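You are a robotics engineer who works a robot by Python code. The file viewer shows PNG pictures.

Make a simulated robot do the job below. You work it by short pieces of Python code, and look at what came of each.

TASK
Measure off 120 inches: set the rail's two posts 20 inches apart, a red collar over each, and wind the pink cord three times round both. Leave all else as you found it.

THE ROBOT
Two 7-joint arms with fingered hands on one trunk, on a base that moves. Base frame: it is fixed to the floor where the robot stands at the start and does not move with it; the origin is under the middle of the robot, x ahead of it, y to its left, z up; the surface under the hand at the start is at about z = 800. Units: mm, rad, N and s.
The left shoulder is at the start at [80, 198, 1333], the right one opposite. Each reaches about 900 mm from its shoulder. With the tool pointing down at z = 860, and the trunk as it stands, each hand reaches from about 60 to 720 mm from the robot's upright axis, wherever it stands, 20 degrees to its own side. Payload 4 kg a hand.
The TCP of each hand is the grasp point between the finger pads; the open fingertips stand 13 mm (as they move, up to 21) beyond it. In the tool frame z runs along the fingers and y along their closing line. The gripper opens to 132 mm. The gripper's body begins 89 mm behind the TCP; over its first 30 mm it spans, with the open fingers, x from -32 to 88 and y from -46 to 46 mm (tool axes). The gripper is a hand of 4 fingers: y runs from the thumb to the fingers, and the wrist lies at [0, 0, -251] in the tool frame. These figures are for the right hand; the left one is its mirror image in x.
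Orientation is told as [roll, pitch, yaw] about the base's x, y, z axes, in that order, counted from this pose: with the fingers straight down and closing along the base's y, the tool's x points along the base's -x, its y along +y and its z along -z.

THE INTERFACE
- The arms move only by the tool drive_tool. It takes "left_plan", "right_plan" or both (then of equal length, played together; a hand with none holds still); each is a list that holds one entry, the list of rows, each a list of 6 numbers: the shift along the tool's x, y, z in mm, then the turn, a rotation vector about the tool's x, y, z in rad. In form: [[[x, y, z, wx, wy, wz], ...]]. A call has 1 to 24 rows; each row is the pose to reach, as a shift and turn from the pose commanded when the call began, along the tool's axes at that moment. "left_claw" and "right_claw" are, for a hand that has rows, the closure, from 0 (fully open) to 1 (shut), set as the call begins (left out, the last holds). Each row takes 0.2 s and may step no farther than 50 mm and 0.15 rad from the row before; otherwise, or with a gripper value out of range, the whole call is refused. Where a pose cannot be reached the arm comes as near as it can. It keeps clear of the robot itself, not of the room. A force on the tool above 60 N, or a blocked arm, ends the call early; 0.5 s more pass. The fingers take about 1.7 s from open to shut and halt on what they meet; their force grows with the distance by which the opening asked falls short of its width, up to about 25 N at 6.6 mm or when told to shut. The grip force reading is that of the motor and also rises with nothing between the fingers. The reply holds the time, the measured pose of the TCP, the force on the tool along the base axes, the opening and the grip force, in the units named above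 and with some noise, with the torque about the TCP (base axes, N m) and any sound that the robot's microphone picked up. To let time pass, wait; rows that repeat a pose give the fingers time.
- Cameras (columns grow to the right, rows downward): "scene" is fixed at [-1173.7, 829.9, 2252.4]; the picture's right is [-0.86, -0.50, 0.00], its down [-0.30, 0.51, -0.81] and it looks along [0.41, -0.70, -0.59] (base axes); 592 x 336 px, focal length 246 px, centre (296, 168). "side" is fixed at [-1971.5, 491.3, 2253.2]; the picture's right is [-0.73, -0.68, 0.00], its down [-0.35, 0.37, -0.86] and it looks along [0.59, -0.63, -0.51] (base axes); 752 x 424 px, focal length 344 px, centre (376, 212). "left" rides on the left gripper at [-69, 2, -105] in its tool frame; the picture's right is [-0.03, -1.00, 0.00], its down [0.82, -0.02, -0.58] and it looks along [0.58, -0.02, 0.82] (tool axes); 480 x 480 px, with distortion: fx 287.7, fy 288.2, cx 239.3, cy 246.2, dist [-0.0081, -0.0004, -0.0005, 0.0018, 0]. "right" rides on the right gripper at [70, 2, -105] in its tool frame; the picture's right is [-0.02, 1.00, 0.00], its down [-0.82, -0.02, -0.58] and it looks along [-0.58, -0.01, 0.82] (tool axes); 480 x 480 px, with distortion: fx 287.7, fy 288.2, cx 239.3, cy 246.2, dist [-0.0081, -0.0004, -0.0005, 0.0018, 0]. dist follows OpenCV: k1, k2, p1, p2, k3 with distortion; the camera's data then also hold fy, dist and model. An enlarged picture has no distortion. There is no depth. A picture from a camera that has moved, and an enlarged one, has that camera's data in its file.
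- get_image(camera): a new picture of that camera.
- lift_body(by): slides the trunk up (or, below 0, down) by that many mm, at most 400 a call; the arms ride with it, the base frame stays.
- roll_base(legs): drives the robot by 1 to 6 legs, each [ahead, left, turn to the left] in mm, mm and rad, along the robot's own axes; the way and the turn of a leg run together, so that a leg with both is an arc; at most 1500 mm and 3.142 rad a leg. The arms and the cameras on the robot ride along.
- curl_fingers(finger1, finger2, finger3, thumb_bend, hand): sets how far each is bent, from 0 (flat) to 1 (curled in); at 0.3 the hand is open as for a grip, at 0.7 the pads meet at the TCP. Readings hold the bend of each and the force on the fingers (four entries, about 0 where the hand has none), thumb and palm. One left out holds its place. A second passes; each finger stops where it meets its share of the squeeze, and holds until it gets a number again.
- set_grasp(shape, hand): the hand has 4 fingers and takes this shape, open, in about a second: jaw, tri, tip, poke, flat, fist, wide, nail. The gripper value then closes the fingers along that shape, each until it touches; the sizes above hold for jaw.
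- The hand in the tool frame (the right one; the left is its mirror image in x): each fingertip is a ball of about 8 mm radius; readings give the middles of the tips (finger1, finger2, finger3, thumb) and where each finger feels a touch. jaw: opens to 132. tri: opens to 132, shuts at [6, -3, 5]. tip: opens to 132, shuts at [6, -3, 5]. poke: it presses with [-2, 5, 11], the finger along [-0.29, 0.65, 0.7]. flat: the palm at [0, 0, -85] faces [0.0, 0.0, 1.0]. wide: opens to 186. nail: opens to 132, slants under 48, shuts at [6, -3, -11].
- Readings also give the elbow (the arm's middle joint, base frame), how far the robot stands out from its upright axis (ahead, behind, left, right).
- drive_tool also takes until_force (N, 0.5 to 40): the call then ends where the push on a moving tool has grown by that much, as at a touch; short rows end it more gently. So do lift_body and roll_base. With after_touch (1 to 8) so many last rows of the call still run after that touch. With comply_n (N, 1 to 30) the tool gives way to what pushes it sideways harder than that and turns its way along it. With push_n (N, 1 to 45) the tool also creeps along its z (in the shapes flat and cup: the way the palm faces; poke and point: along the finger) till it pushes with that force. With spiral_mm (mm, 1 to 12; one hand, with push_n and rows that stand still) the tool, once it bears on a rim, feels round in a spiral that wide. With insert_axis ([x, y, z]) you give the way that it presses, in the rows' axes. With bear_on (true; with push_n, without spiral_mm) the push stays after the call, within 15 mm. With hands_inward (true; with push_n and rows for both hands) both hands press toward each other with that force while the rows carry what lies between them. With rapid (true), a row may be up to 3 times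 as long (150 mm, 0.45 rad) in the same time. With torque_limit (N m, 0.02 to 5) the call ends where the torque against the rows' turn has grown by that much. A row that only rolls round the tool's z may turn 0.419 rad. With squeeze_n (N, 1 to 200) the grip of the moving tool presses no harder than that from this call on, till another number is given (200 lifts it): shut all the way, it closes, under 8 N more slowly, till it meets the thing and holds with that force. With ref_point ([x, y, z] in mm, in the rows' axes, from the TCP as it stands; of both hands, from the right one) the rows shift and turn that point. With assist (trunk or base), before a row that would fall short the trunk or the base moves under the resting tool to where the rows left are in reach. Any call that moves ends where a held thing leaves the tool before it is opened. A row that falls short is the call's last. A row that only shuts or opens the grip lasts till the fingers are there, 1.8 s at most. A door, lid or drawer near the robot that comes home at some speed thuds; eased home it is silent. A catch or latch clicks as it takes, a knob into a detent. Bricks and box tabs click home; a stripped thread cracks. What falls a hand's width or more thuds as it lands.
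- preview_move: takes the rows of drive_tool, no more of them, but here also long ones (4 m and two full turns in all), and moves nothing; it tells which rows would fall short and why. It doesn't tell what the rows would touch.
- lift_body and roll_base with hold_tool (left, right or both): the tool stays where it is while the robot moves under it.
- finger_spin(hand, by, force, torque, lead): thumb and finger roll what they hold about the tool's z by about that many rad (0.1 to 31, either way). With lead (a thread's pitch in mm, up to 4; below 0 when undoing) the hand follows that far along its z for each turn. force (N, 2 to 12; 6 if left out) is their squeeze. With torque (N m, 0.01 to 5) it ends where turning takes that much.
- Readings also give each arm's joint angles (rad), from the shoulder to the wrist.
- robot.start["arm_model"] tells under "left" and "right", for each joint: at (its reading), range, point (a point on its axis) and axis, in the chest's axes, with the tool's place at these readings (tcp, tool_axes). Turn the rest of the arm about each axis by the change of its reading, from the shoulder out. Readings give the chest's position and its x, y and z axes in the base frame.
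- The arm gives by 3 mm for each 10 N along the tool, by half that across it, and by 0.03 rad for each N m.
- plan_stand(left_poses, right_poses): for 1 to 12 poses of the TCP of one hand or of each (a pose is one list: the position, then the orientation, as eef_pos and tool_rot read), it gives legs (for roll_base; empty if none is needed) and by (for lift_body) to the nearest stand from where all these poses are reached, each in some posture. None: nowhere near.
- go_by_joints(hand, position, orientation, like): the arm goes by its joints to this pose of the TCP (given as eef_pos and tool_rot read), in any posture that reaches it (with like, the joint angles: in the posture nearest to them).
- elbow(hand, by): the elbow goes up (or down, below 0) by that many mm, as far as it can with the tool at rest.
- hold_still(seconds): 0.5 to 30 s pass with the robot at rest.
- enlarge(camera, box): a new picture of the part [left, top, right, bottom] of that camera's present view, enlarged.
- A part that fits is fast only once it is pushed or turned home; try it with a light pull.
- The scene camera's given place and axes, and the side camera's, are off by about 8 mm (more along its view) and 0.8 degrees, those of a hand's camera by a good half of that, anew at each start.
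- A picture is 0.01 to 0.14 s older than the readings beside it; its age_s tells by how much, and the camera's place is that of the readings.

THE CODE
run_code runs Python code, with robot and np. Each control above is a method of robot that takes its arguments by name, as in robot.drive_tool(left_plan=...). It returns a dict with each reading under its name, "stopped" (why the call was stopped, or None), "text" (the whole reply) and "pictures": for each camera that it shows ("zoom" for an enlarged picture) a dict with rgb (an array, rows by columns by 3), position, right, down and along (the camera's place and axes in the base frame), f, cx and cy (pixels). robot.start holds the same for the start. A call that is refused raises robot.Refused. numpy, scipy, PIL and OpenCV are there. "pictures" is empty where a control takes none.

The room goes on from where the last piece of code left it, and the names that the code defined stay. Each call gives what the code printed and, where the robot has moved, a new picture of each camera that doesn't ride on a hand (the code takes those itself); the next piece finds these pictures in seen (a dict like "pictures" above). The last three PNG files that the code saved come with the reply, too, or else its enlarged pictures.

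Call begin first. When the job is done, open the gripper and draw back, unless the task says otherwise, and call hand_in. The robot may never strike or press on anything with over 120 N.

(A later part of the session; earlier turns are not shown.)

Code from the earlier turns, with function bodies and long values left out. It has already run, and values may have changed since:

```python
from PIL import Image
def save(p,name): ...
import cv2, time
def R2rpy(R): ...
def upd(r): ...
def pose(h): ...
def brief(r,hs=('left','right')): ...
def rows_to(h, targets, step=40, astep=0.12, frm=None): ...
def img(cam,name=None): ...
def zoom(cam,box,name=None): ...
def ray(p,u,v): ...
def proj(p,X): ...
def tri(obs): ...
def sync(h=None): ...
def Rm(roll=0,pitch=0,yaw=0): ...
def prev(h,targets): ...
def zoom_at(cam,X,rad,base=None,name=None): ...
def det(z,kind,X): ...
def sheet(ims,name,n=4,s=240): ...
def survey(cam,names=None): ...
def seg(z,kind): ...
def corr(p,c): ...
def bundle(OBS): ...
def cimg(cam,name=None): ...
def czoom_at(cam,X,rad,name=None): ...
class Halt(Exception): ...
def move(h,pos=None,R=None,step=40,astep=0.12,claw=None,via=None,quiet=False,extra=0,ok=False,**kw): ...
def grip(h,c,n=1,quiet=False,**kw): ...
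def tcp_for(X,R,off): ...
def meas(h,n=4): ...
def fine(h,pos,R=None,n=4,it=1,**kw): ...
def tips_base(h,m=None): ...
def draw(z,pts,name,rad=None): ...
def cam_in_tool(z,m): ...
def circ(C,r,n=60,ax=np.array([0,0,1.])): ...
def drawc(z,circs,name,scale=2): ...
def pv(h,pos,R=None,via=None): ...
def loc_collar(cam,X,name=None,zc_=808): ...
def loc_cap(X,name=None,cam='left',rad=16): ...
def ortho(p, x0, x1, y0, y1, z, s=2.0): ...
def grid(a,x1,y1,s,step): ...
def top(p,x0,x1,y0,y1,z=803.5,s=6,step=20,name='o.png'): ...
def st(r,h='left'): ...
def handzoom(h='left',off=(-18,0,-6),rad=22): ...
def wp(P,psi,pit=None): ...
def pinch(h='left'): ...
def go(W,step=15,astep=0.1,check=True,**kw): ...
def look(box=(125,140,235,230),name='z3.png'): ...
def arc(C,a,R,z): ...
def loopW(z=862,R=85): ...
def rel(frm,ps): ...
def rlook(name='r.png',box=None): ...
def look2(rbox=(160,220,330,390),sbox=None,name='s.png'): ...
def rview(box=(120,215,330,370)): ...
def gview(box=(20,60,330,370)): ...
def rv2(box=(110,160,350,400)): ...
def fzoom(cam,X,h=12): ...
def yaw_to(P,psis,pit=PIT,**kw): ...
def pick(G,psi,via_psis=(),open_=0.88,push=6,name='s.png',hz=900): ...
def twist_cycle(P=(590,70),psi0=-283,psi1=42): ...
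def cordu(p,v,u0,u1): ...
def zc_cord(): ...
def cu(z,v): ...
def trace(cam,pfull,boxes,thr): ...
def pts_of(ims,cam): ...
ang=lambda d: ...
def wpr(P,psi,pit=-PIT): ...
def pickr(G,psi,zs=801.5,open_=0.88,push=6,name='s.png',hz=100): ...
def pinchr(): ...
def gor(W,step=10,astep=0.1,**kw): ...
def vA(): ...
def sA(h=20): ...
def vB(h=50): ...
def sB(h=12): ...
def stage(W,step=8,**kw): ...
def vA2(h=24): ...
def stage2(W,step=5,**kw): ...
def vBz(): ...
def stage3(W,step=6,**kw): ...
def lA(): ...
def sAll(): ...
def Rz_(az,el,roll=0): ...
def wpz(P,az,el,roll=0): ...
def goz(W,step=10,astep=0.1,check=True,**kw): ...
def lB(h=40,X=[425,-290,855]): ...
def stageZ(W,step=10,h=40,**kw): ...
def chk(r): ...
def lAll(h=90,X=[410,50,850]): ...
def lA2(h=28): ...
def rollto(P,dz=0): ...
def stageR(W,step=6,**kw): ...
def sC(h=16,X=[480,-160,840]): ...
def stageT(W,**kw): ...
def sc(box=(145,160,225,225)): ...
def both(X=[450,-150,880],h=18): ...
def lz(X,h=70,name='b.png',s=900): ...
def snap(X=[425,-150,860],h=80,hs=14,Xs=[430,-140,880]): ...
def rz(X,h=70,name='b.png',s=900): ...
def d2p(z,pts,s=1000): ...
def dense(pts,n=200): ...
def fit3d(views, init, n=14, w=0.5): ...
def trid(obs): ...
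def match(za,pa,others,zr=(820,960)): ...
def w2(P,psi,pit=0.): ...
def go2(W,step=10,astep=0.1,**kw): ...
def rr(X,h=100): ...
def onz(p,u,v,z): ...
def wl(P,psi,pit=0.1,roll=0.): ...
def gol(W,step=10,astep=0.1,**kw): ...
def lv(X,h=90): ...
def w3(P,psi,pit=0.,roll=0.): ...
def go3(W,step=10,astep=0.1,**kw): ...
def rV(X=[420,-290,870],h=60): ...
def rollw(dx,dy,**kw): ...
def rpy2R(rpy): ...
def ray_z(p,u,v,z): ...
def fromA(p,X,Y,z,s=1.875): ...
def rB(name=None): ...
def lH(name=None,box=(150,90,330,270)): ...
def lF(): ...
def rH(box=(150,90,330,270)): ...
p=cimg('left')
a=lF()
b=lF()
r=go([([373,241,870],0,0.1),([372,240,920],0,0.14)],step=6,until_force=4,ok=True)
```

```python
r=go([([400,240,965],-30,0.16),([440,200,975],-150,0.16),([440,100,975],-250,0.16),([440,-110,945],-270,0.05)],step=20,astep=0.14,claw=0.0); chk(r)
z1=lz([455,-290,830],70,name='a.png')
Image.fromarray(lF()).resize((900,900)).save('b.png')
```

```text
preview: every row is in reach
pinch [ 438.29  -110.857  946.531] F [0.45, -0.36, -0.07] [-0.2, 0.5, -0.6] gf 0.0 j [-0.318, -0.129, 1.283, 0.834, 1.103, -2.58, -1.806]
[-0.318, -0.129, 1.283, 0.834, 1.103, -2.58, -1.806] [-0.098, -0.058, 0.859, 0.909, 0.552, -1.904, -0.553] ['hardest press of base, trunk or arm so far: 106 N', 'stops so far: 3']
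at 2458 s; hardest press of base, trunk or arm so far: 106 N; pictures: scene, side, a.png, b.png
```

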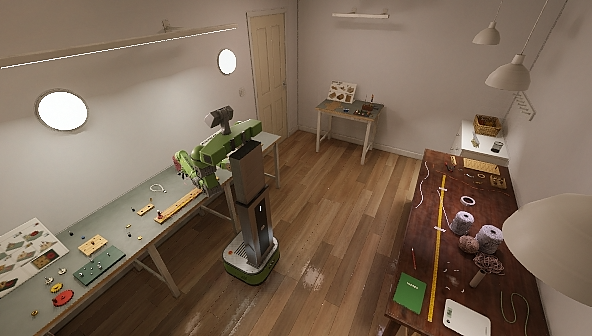

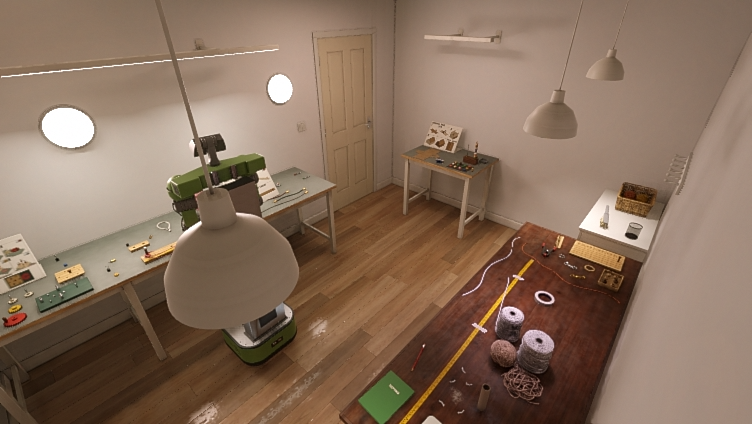

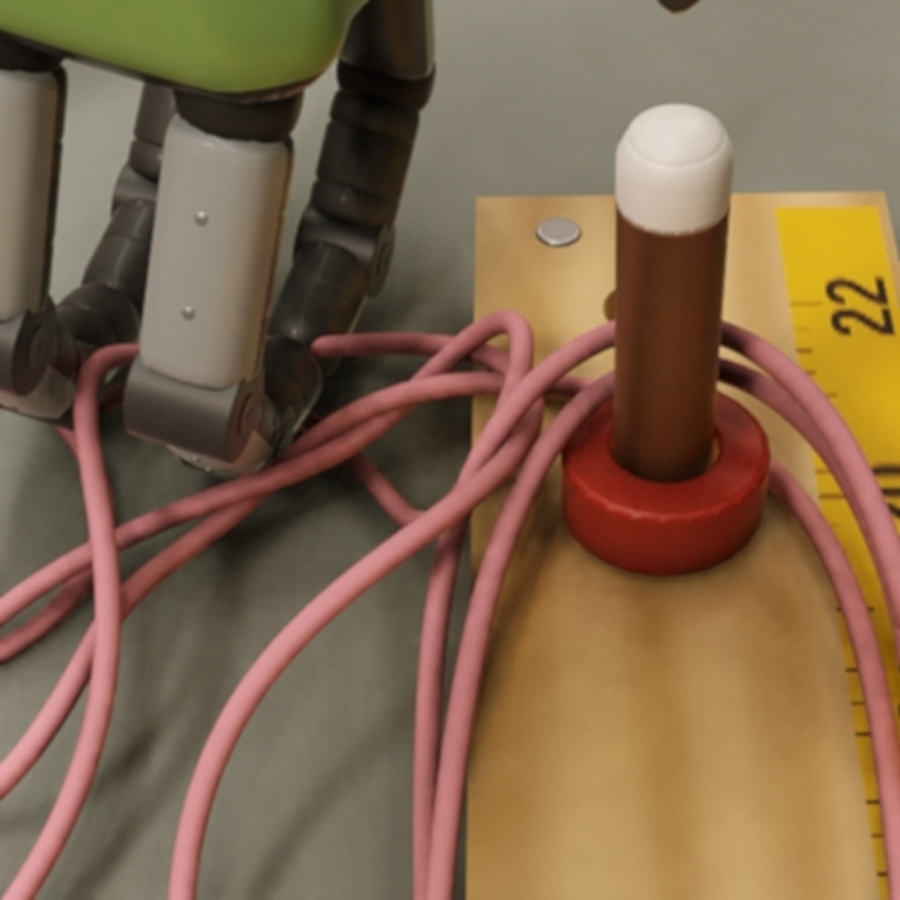

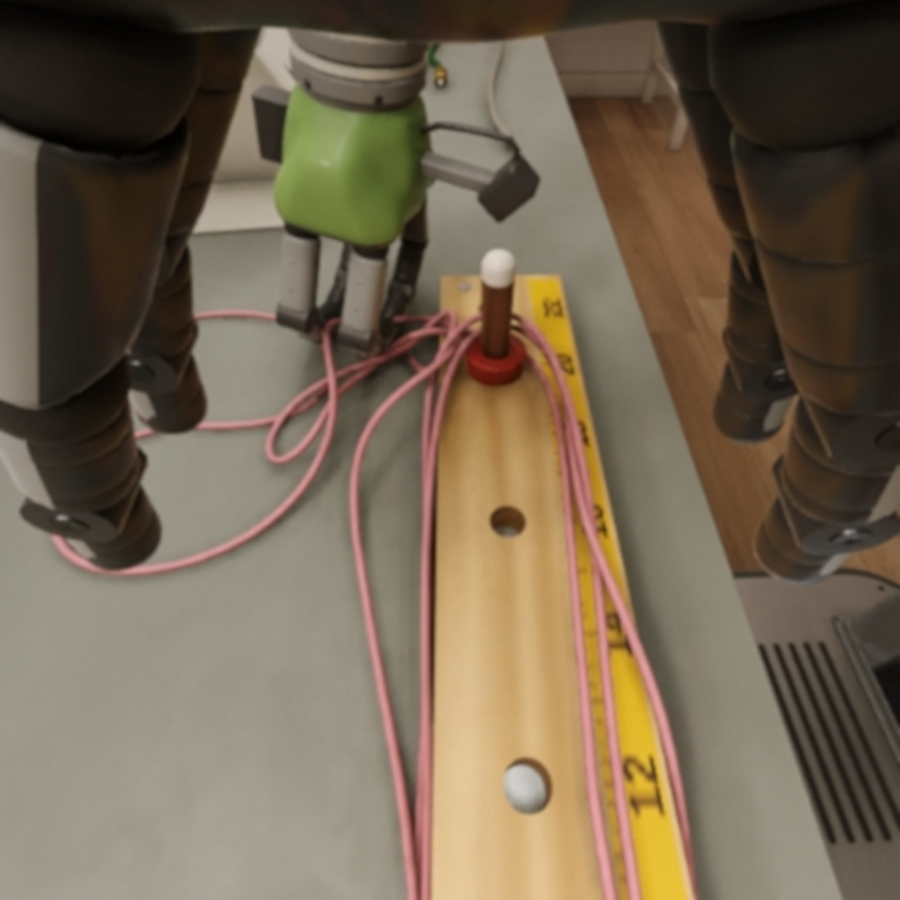

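```python
r=gor([([493,-341,806],-15)],step=3,until_force=3,ok=True)
grip('right',0.88,n=5,quiet=True); grip('right',0.82,n=3,quiet=True); a=lAll(80,[470,-290,830])
r=gor([([495,-343,840],-15),([497,-345,900],-15)],step=6,until_force=3,ok=True); b=lAll(80,[470,-290,830])
r=gor([([500,-285,965],0,0.35)],step=15,claw=0.0); chk(r); c=lAll(80,[470,-290,830])
sheet([a,b,c],'s.png',3,640)
p=cimg('right'); top(p,370,700,-380,-120,z=812,s=3.6,name='o.png')
z=rz([460,-285,825],75,name='b.png')
```

```text
preview: every row is in reach
pinchr [ 490.891 -341.31   807.199] F [0.05, 0.12, 0.03] gf 11.1 j [-0.079, -0.044, 0.852, 0.901, 0.552, -1.899, -0.574]
preview: every row is in reach
pinchr [ 496.591 -345.91   900.399] F [-0.05, 0.46, 0.45] gf 0.0 j [-0.07, -0.072, 1.089, 0.89, 0.716, -2.197, -0.431]
preview: every row is in reach
pinchr [ 499.43  -285.147  965.006] F [0.1, 0.23, 0.07] gf 0.0 j [-0.138, 0.668, 0.871, 0.117, 1.182, -2.658, -0.253]
[-0.319, -0.134, 1.297, 0.829, 1.11, -2.588, -1.799] [-0.138, 0.668, 0.871, 0.117, 1.182, -2.658, -0.253] ['hardest press of base, trunk or arm so far: 106 N', 'stops so far: 3']
at 2469 s; hardest press of base, trunk or arm so far: 106 N; pictures: scene, side, s.png, o.png, b.png
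```

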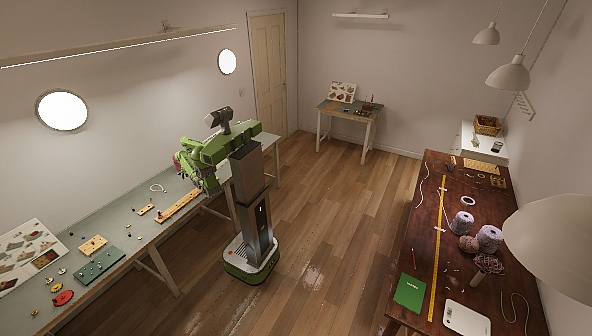

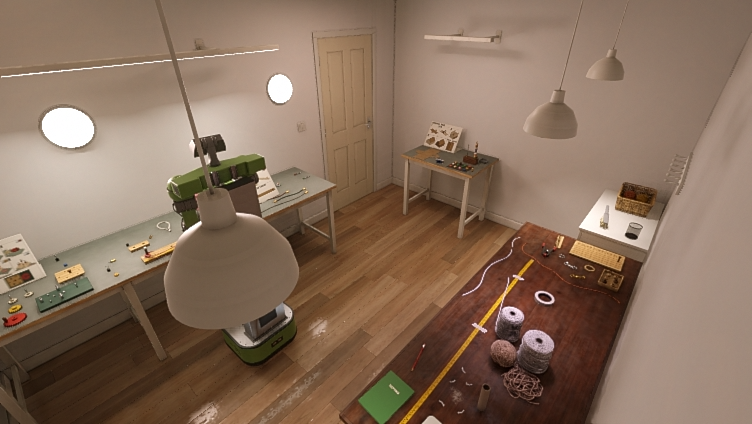

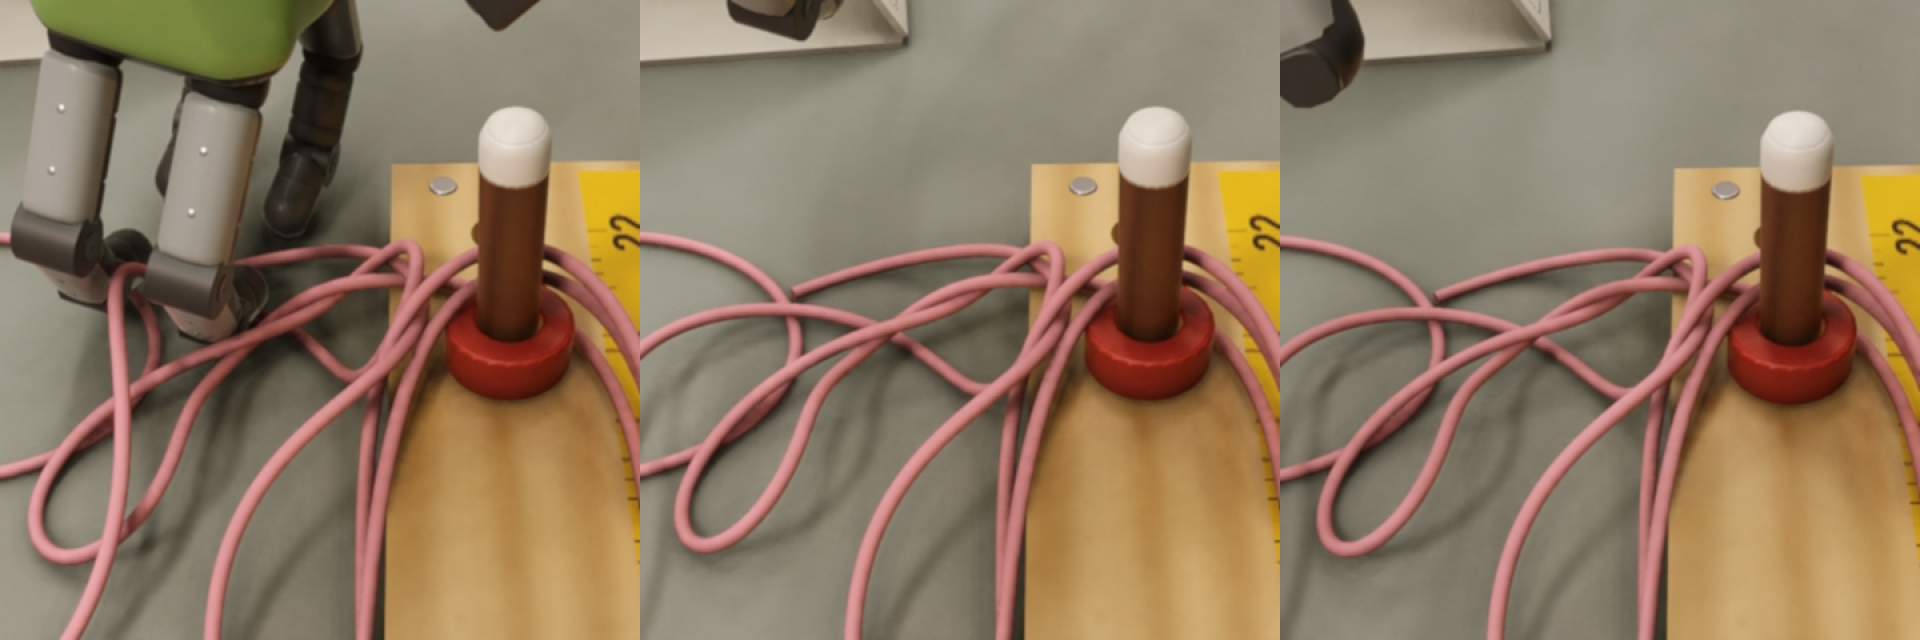

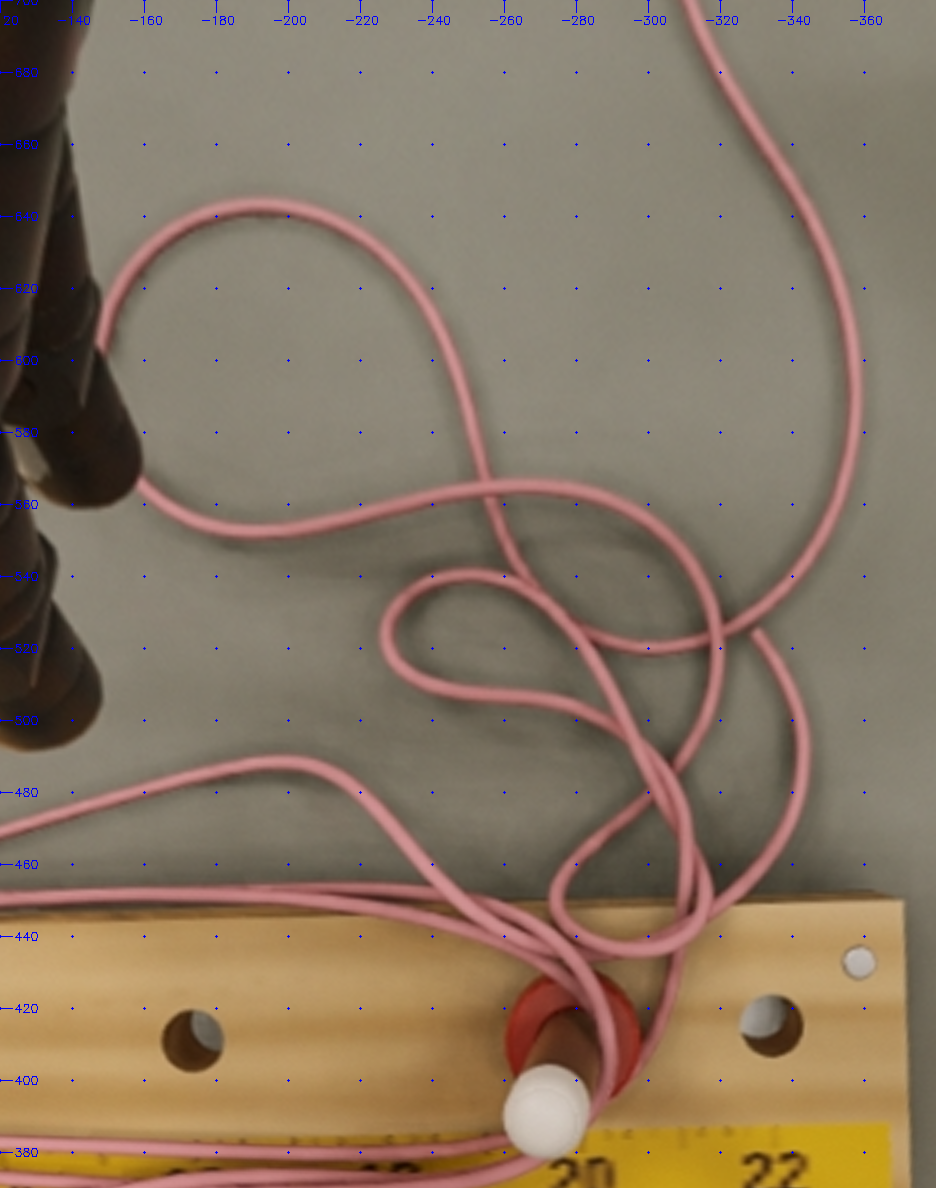

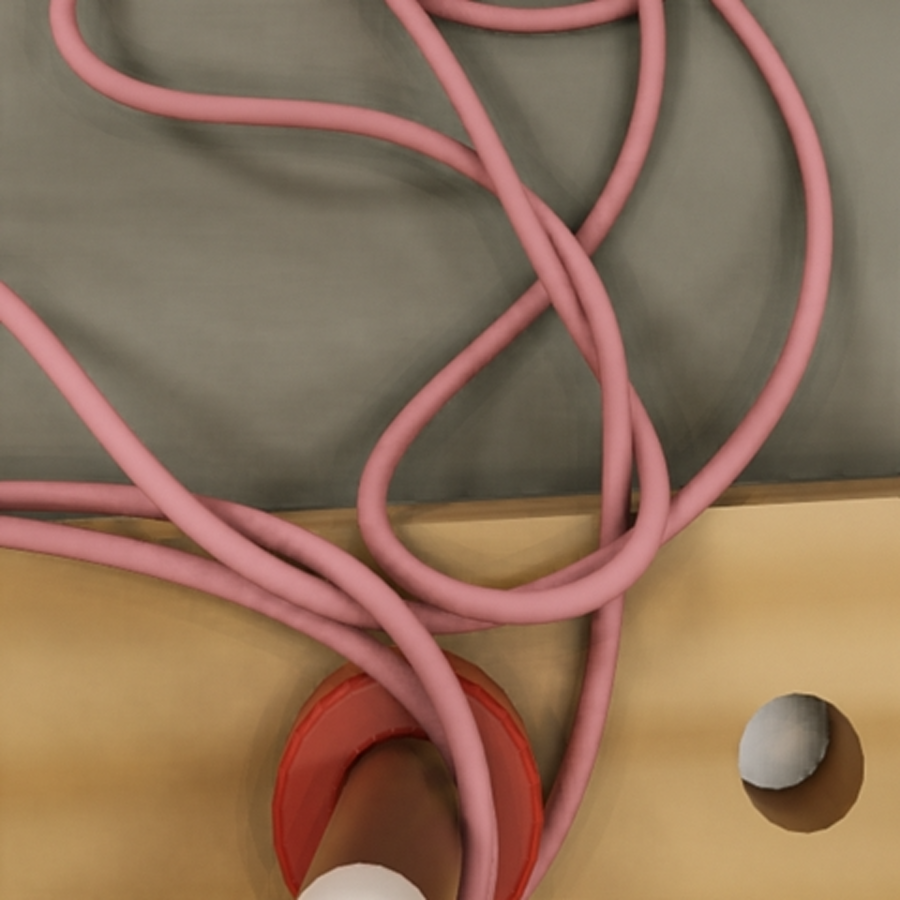

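```python
r=gor([([480,-330,1000],0,0.35)],step=15)
r=go([([430,0,1000],-270,-0.1),([425,170,1040],-270,-0.25)],step=20,astep=0.12); chk(r)
p=cimg('left'); a=top(p,320,520,-200,280,z=826,s=3,name='o.png')
Image.fromarray(p['rgb'][::-1,::-1]).resize((1000,1000)).save('a.png')
Image.fromarray(sC(14,[410,190,830])).resize((800,800)).save('b.png')
```

```text
preview: every row is in reach
pinchr [ 480.586 -329.311  999.044] F [0.16, 0.23, -0.24] gf 0.1 j [-0.065, 0.532, 1.173, 0.016, 1.344, -2.866, -0.141]
preview: every row is in reach
pinch [ 422.554  169.68  1039.672] F [0.08, 0.39, 0.38] [0.1, 0.4, 0.6] gf 0.0 j [0.171, -0.175, 1.52, 0.794, 1.047, -2.882, -2.185]
[0.171, -0.175, 1.52, 0.794, 1.047, -2.882, -2.185] [-0.065, 0.518, 1.15, 0.049, 1.335, -2.855, -0.15] ['hardest press of base, trunk or arm so far: 106 N', 'stops so far: 3']
at 2474 s; hardest press of base, trunk or arm so far: 106 N; pictures: scene, side, o.png, a.png, b.png
```

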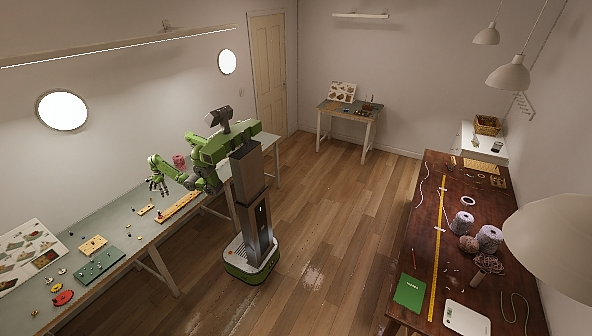

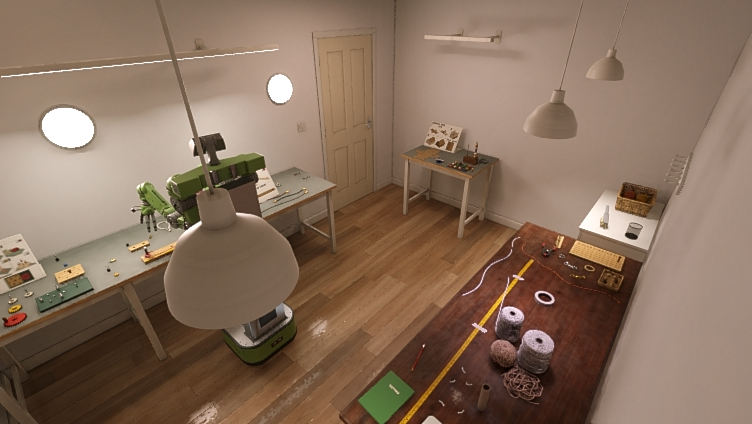

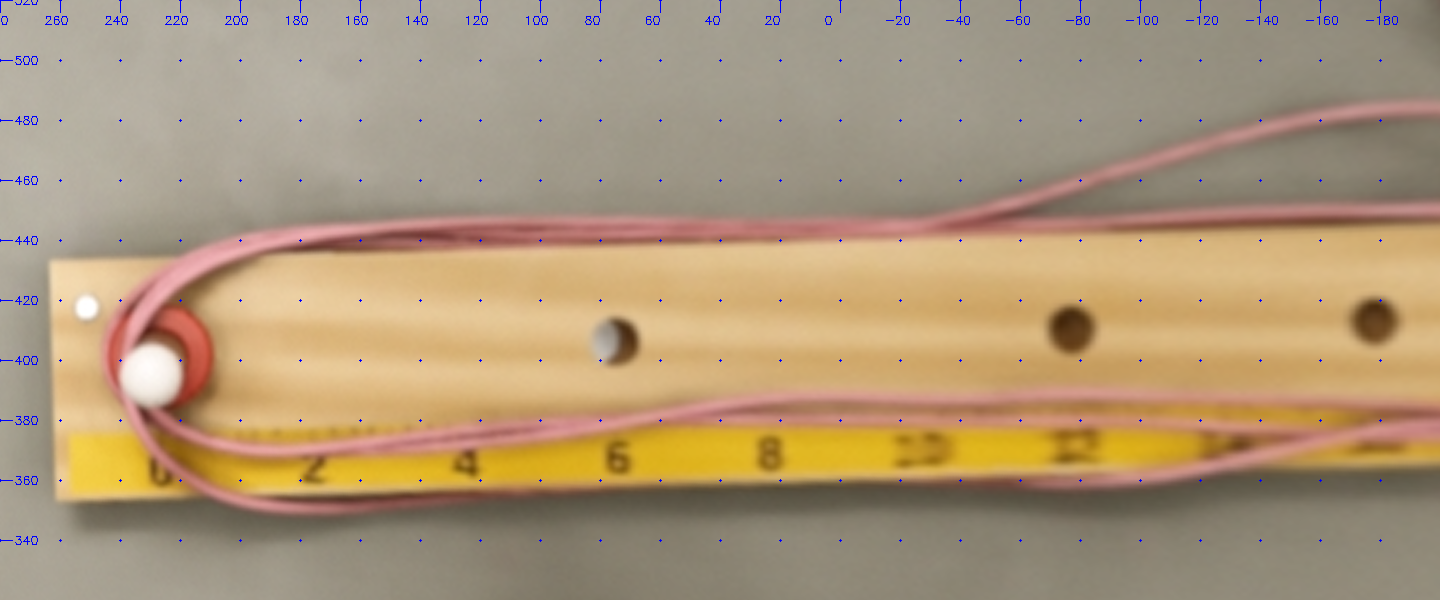

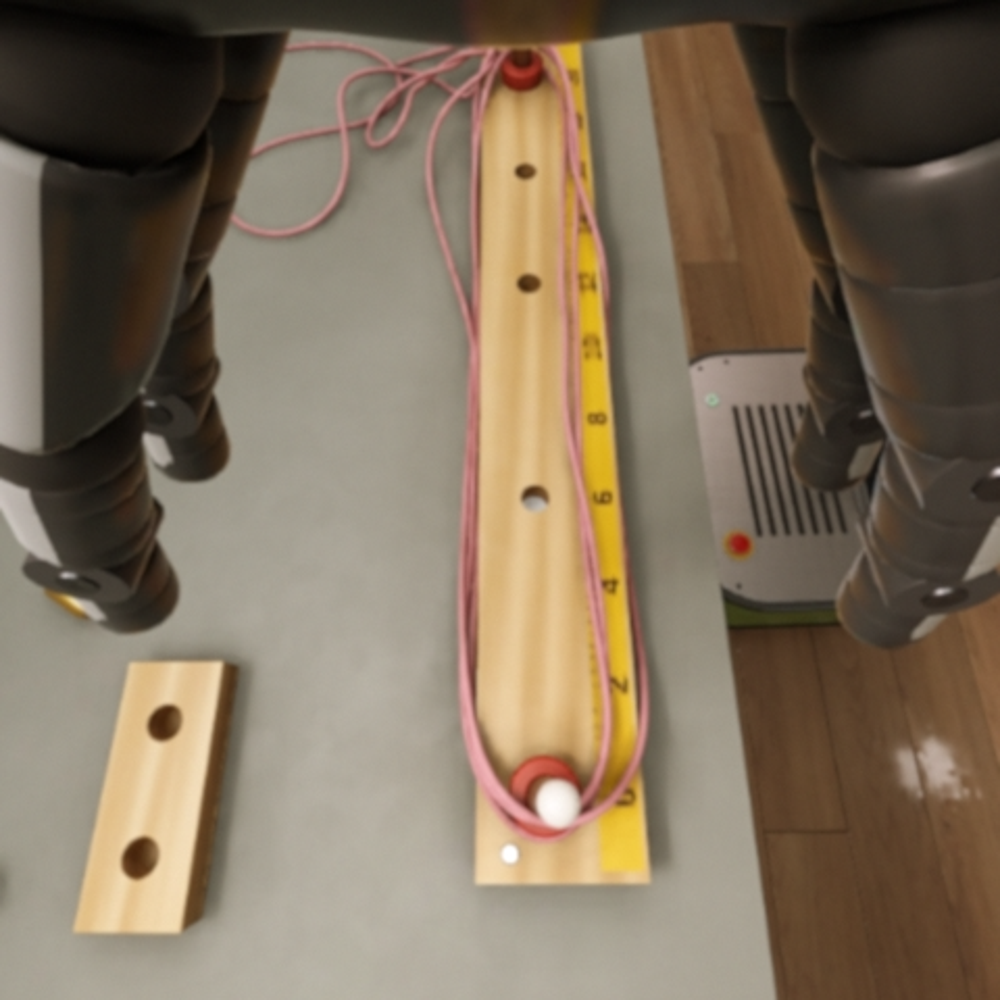

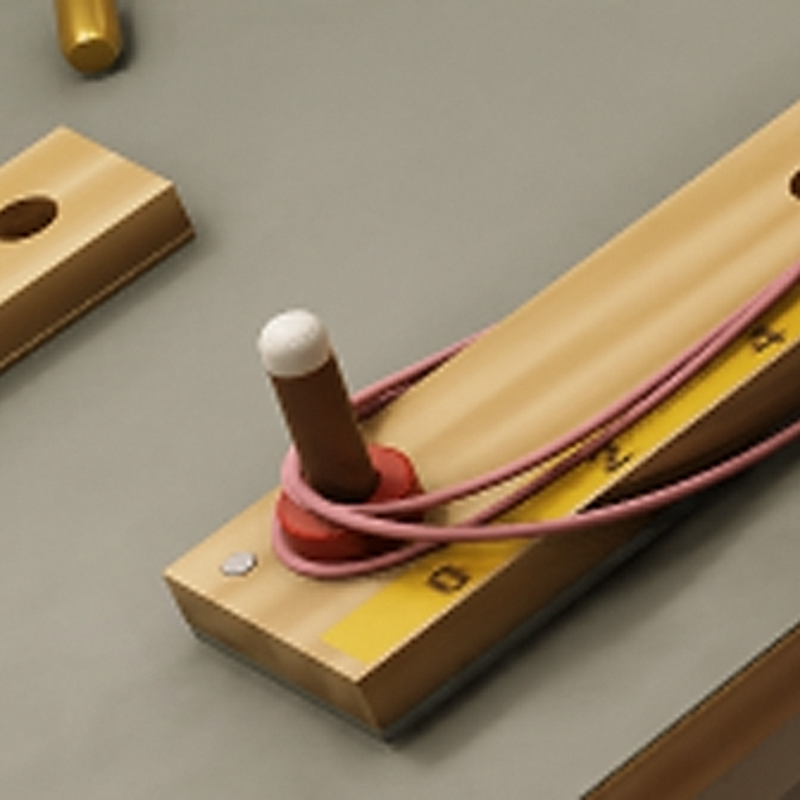

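```python
r=go([([480,170,1000],-170,0.0),([520,120,960],-60,0.2),([560,60,900],0,0.35)],step=20,astep=0.14); chk(r)
p=cimg('left'); Image.fromarray(p['rgb'][::-1,::-1]).resize((1000,1000)).save('a.png')
def wall(p,xf,y0,y1,z0,z1,s=4):
    ys=np.linspace(y1,y0,int((y1-y0)*s)); zs=np.linspace(z1,z0,int((z1-z0)*s))
    Y,Z=np.meshgrid(ys,zs); X=xf(Y)
    D=np.stack([X,Y,Z],-1)-np.array(p['position'])
    a=D@np.array(p['along']); u=p['cx']+p['f']*(D@np.array(p['right']))/a; v=p['cy']+p['f']*(D@np.array(p['down']))/a
    im=cv2.remap(p['rgb'],u.astype(np.float32),v.astype(np.float32),cv2.INTER_CUBIC)
    for y in range(int(np.ceil(y0/20)*20),int(y1),20): cv2.putText(im,str(y),(int((y1-y)*s)-8,12),0,0.4,(0,0,255),1)
    for z in range(int(np.ceil(z0/10)*10),int(z1),10): cv2.putText(im,str(z),(0,int((z1-z)*s)+4),0,0.4,(0,0,255),1)
    return im
Image.fromarray(wall(p,lambda Y:444-Y*0.027,-120,250,780,870,4)).save('o.png')
```

```text
preview: every row is in reach
pinch [560.827  59.211 899.554] F [0.31, 0.04, -0.49] [-1.2, 0.8, -1.1] gf 0.0 j [0.049, 1.077, 0.197, 0.199, 0.806, -2.292, 2.307]
[0.049, 1.077, 0.197, 0.199, 0.806, -2.292, 2.307] [-0.065, 0.531, 1.183, 0.012, 1.36, -2.883, -0.126] ['hardest press of base, trunk or arm so far: 106 N', 'stops so far: 3']
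at 2483 s; hardest press of base, trunk or arm so far: 106 N; pictures: scene, side, a.png, o.png
```

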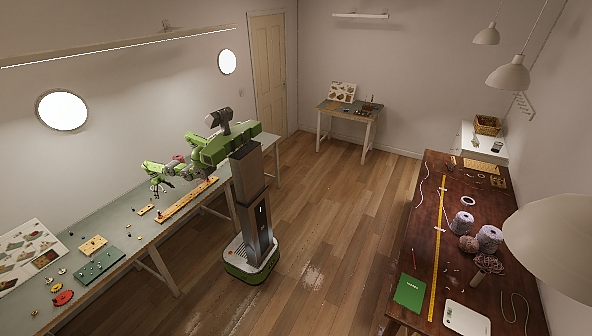

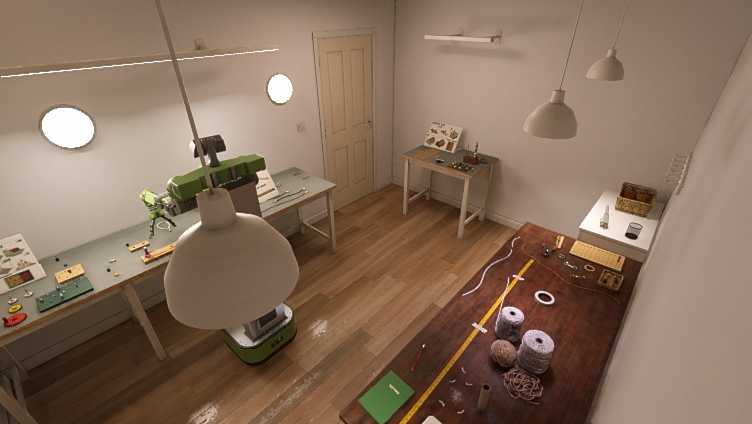

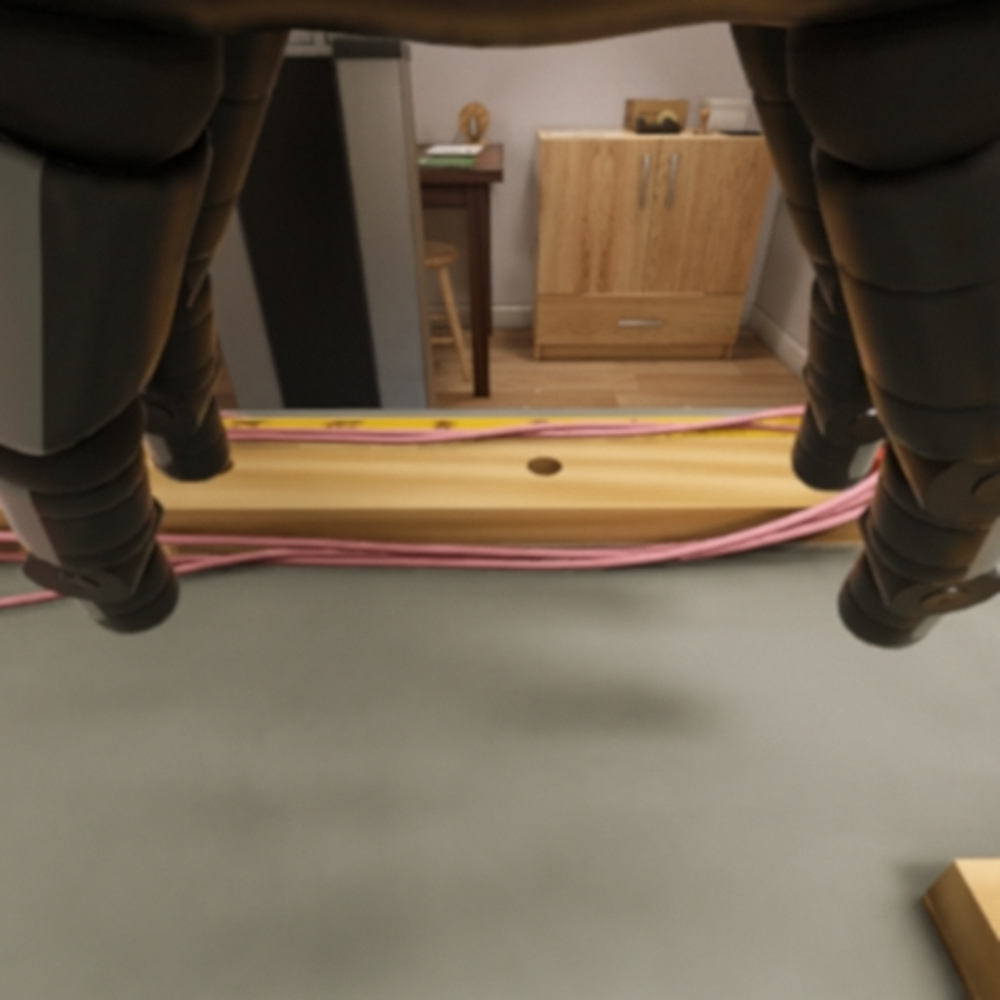

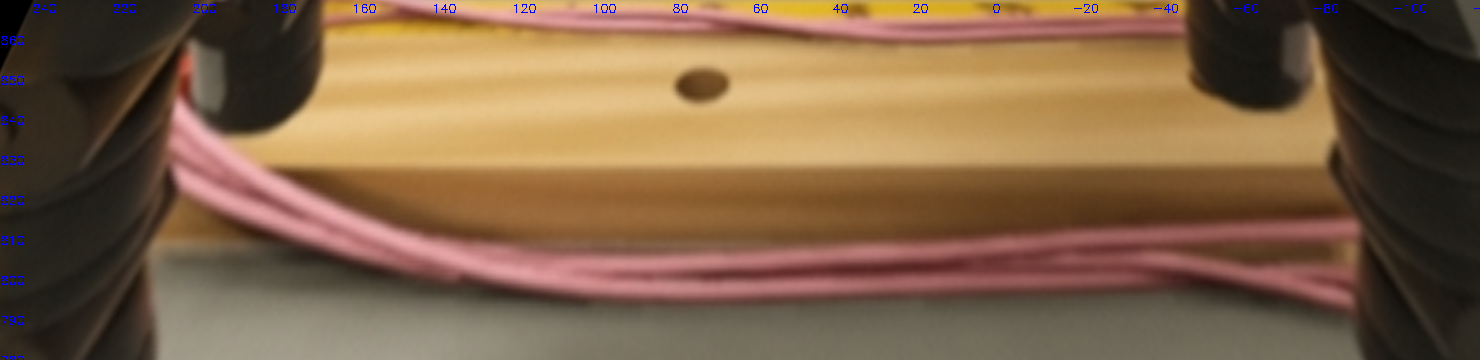

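```python
r=go([([520,80,960],-70,0.2),([460,60,975],-180,0.16),([420,-60,960],-270,0.1)],step=20,astep=0.14); chk(r)
grip('right',0.88,n=9,quiet=True)
r=gor([([500,-343,900],0),([500,-343,860],0)],step=15,astep=0.12); chk(r)
p=cimg('right'); a=top(p,450,550,-390,-290,z=805,s=7,name='o.png')
```

```text
preview: every row is in reach
pinch [418.881 -61.696 961.12 ] F [-0.38, -0.13, -0.23] [0.5, 0.5, -0.9] gf 0.1 j [-0.188, -0.178, 1.084, 1.18, 1.426, -2.882, -1.637]
[-0.188, -0.178, 1.084, 1.18, 1.426, -2.882, -1.637] [-0.065, 0.489, 1.077, 0.15, 1.321, -2.843, -0.164] ['hardest press of base, trunk or arm so far: 106 N', 'stops so far: 3']
preview: every row is in reach
pinchr [ 499.134 -341.904  859.367] F [0.29, 0.26, -0.08] gf 0.1 j [-0.066, -0.019, 0.848, 0.967, 0.641, -2.0, -0.796]
[-0.185, -0.178, 1.093, 1.171, 1.426, -2.882, -1.637] [-0.066, -0.019, 0.848, 0.967, 0.641, -2.0, -0.796] ['hardest press of base, trunk or arm so far: 106 N', 'stops so far: 3']
at 2499 s; hardest press of base, trunk or arm so far: 106 N; pictures: scene, side, o.png
```

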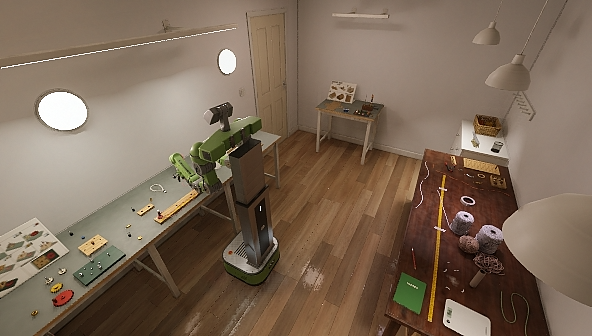

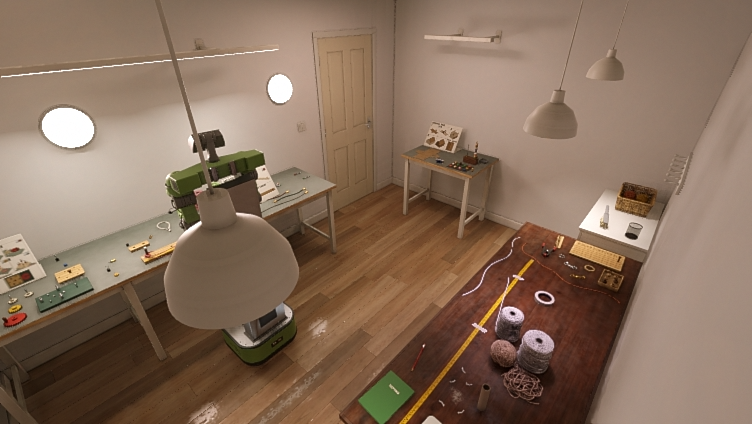

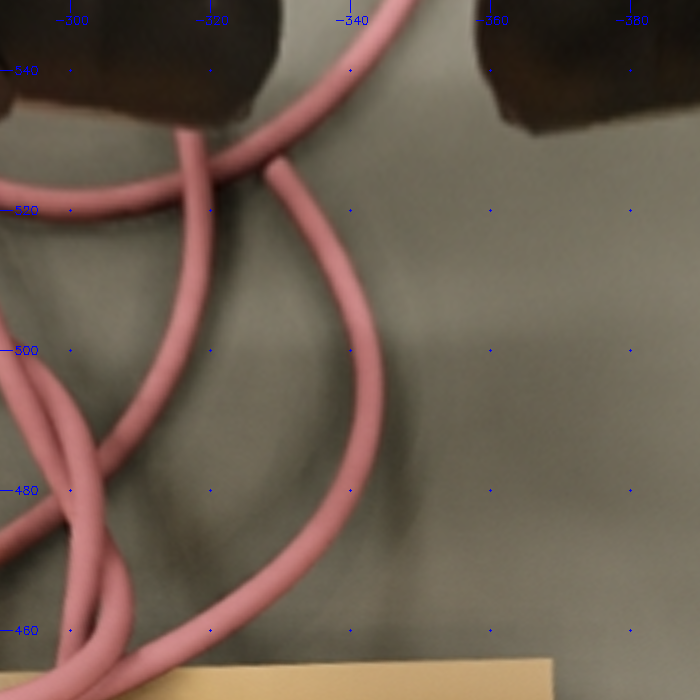

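```python
r=gor([([496,-343,820],0),([496,-343,806],0)],step=5,until_force=3,ok=True); a=rH()
r=grip('right',1.0,n=13,squeeze_n=5,quiet=True)
for sq in (12,200): r=grip('right',1.0,n=5,squeeze_n=sq,quiet=True)
print(r['right_fingertips'],r['right_grasp_force'])
r=gor([([496,-343,818],0)],step=4,until_force=3,ok=True); b=rH(); c=lAll(110,[450,-220,820])
r=gor([([496,-368,822],-25)],step=4,until_force=2.5,ok=True); d=lAll(110,[450,-220,820])
sheet([a,b,c,d],'s.png',2,640)
```

```text
preview: every row is in reach
pinchr [ 494.634 -341.828  806.367] F [-0.21, -0.17, -0.23] gf 0.0 j [-0.066, 0.003, 0.726, 0.937, 0.55, -1.819, -0.883]
[[17.2, 2.5, -11.0], [-18.5, 4.6, -9.6], [-17.9, -5.0, -9.3], [18.0, -4.2, -11.0]] 24.9
preview: every row is in reach
pinchr [ 494.838 -342.513  818.505] F [-0.03, 0.14, 0.1] gf 25.0 j [-0.066, -0.01, 0.757, 0.948, 0.569, -1.859, -0.866]
preview: every row is in reach
pinchr [ 495.259 -368.123  821.862] F [-0.41, -0.07, 0.04] gf 25.1 j [-0.028, -0.019, 0.805, 0.906, 0.524, -1.885, -0.463]
at 2511 s; hardest press of base, trunk or arm so far: 106 N; pictures: scene, side, s.png
```

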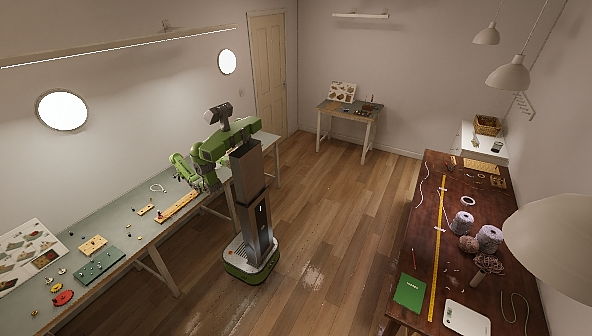

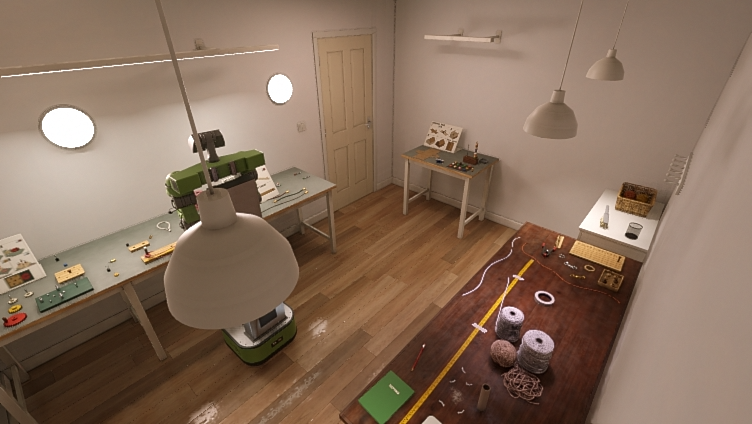

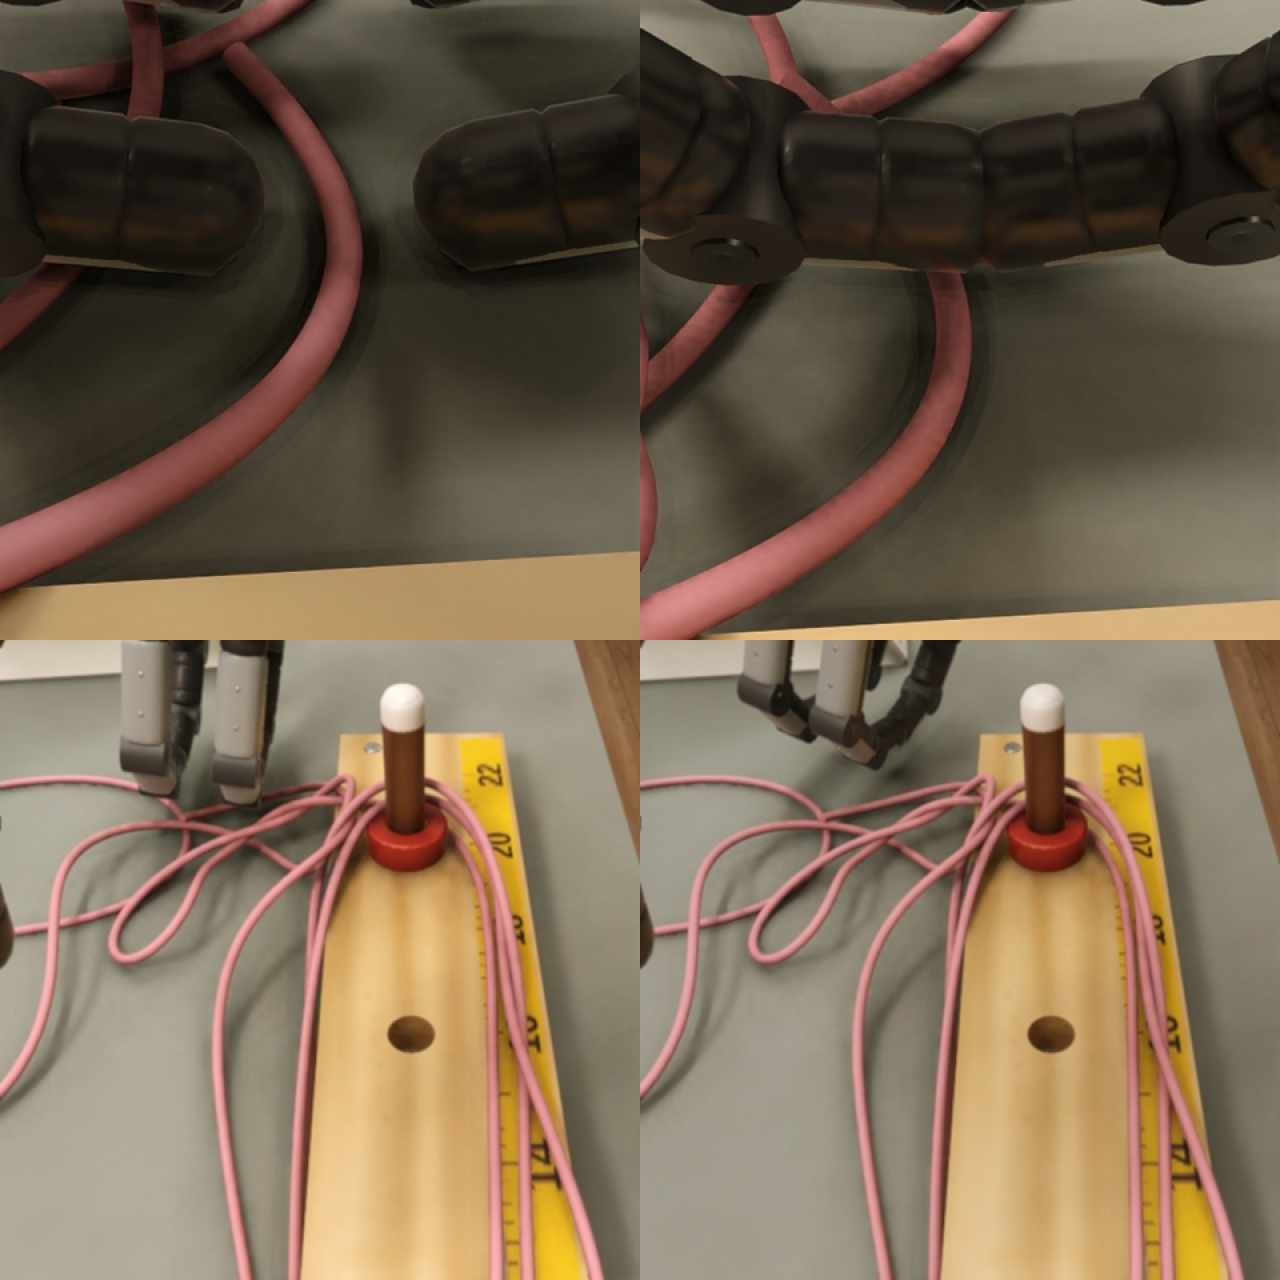

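```python
grip('right',0.88,n=3,quiet=True)
r=gor([([496,-344,824],0),([496,-344,808],0)],step=6,until_force=3,ok=True)
r=upd(robot.drive_tool(right_plan=[[[0]*6]*12],push_n=5)); brief(r,('right',)); a=rH()
r=upd(robot.drive_tool(right_plan=[[[0]*6]*13],push_n=5,right_claw=1.0,squeeze_n=5)); brief(r,('right',))
r=upd(robot.drive_tool(right_plan=[[[0,0,-3*i,0,0,0] for i in range(1,5)]])); sync('right')
for sq in (12,200): r=grip('right',1.0,n=5,squeeze_n=sq,quiet=True)
print(r['right_fingertips'],r['right_grasp_force'],pinchr()); b=rH()
r=gor([([496,-368,822],-25)],step=4,until_force=2.5,ok=True); d=lAll(110,[450,-220,820])
sheet([a,b,d],'s.png',3,640)
```

```text
preview: every row is in reach
pinchr [ 496.045 -343.257  809.062] F [-0.06, 0.02, -0.49] gf 0.0 j [-0.061, 0.0, 0.745, 0.922, 0.557, -1.824, -0.888]
t 2520.1 stopped None
  right pos [515.9, -343.0, 801.9] rot [-0.002, -0.157, 0.003] F [-0.2, -1.3, 5.9] T [-0.03, 0.13, 0.02] w 15.8 gf 0.1
t 2522.8 stopped None
  right pos [516.1, -342.5, 802.0] rot [0.0, -0.155, 0.001] F [-2.2, 1.7, 5.6] T [0.02, 0.1, 0.0] w 0.0 gf 5.1
[[18.4, 5.8, -10.1], [-17.8, 4.4, -9.7], [-18.6, -4.9, -10.2], [18.5, -7.0, -10.5]] 11.7 [ 495.245 -343.557  811.962]
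preview: every row is in reach
pinchr [ 497.224 -368.562  822.286] F [-0.1, -0.52, -0.03] gf 11.1 j [-0.024, -0.028, 0.82, 0.895, 0.52, -1.874, -0.463]
at 2529 s; hardest press of base, trunk or arm so far: 106 N; pictures: scene, side, s.png
```

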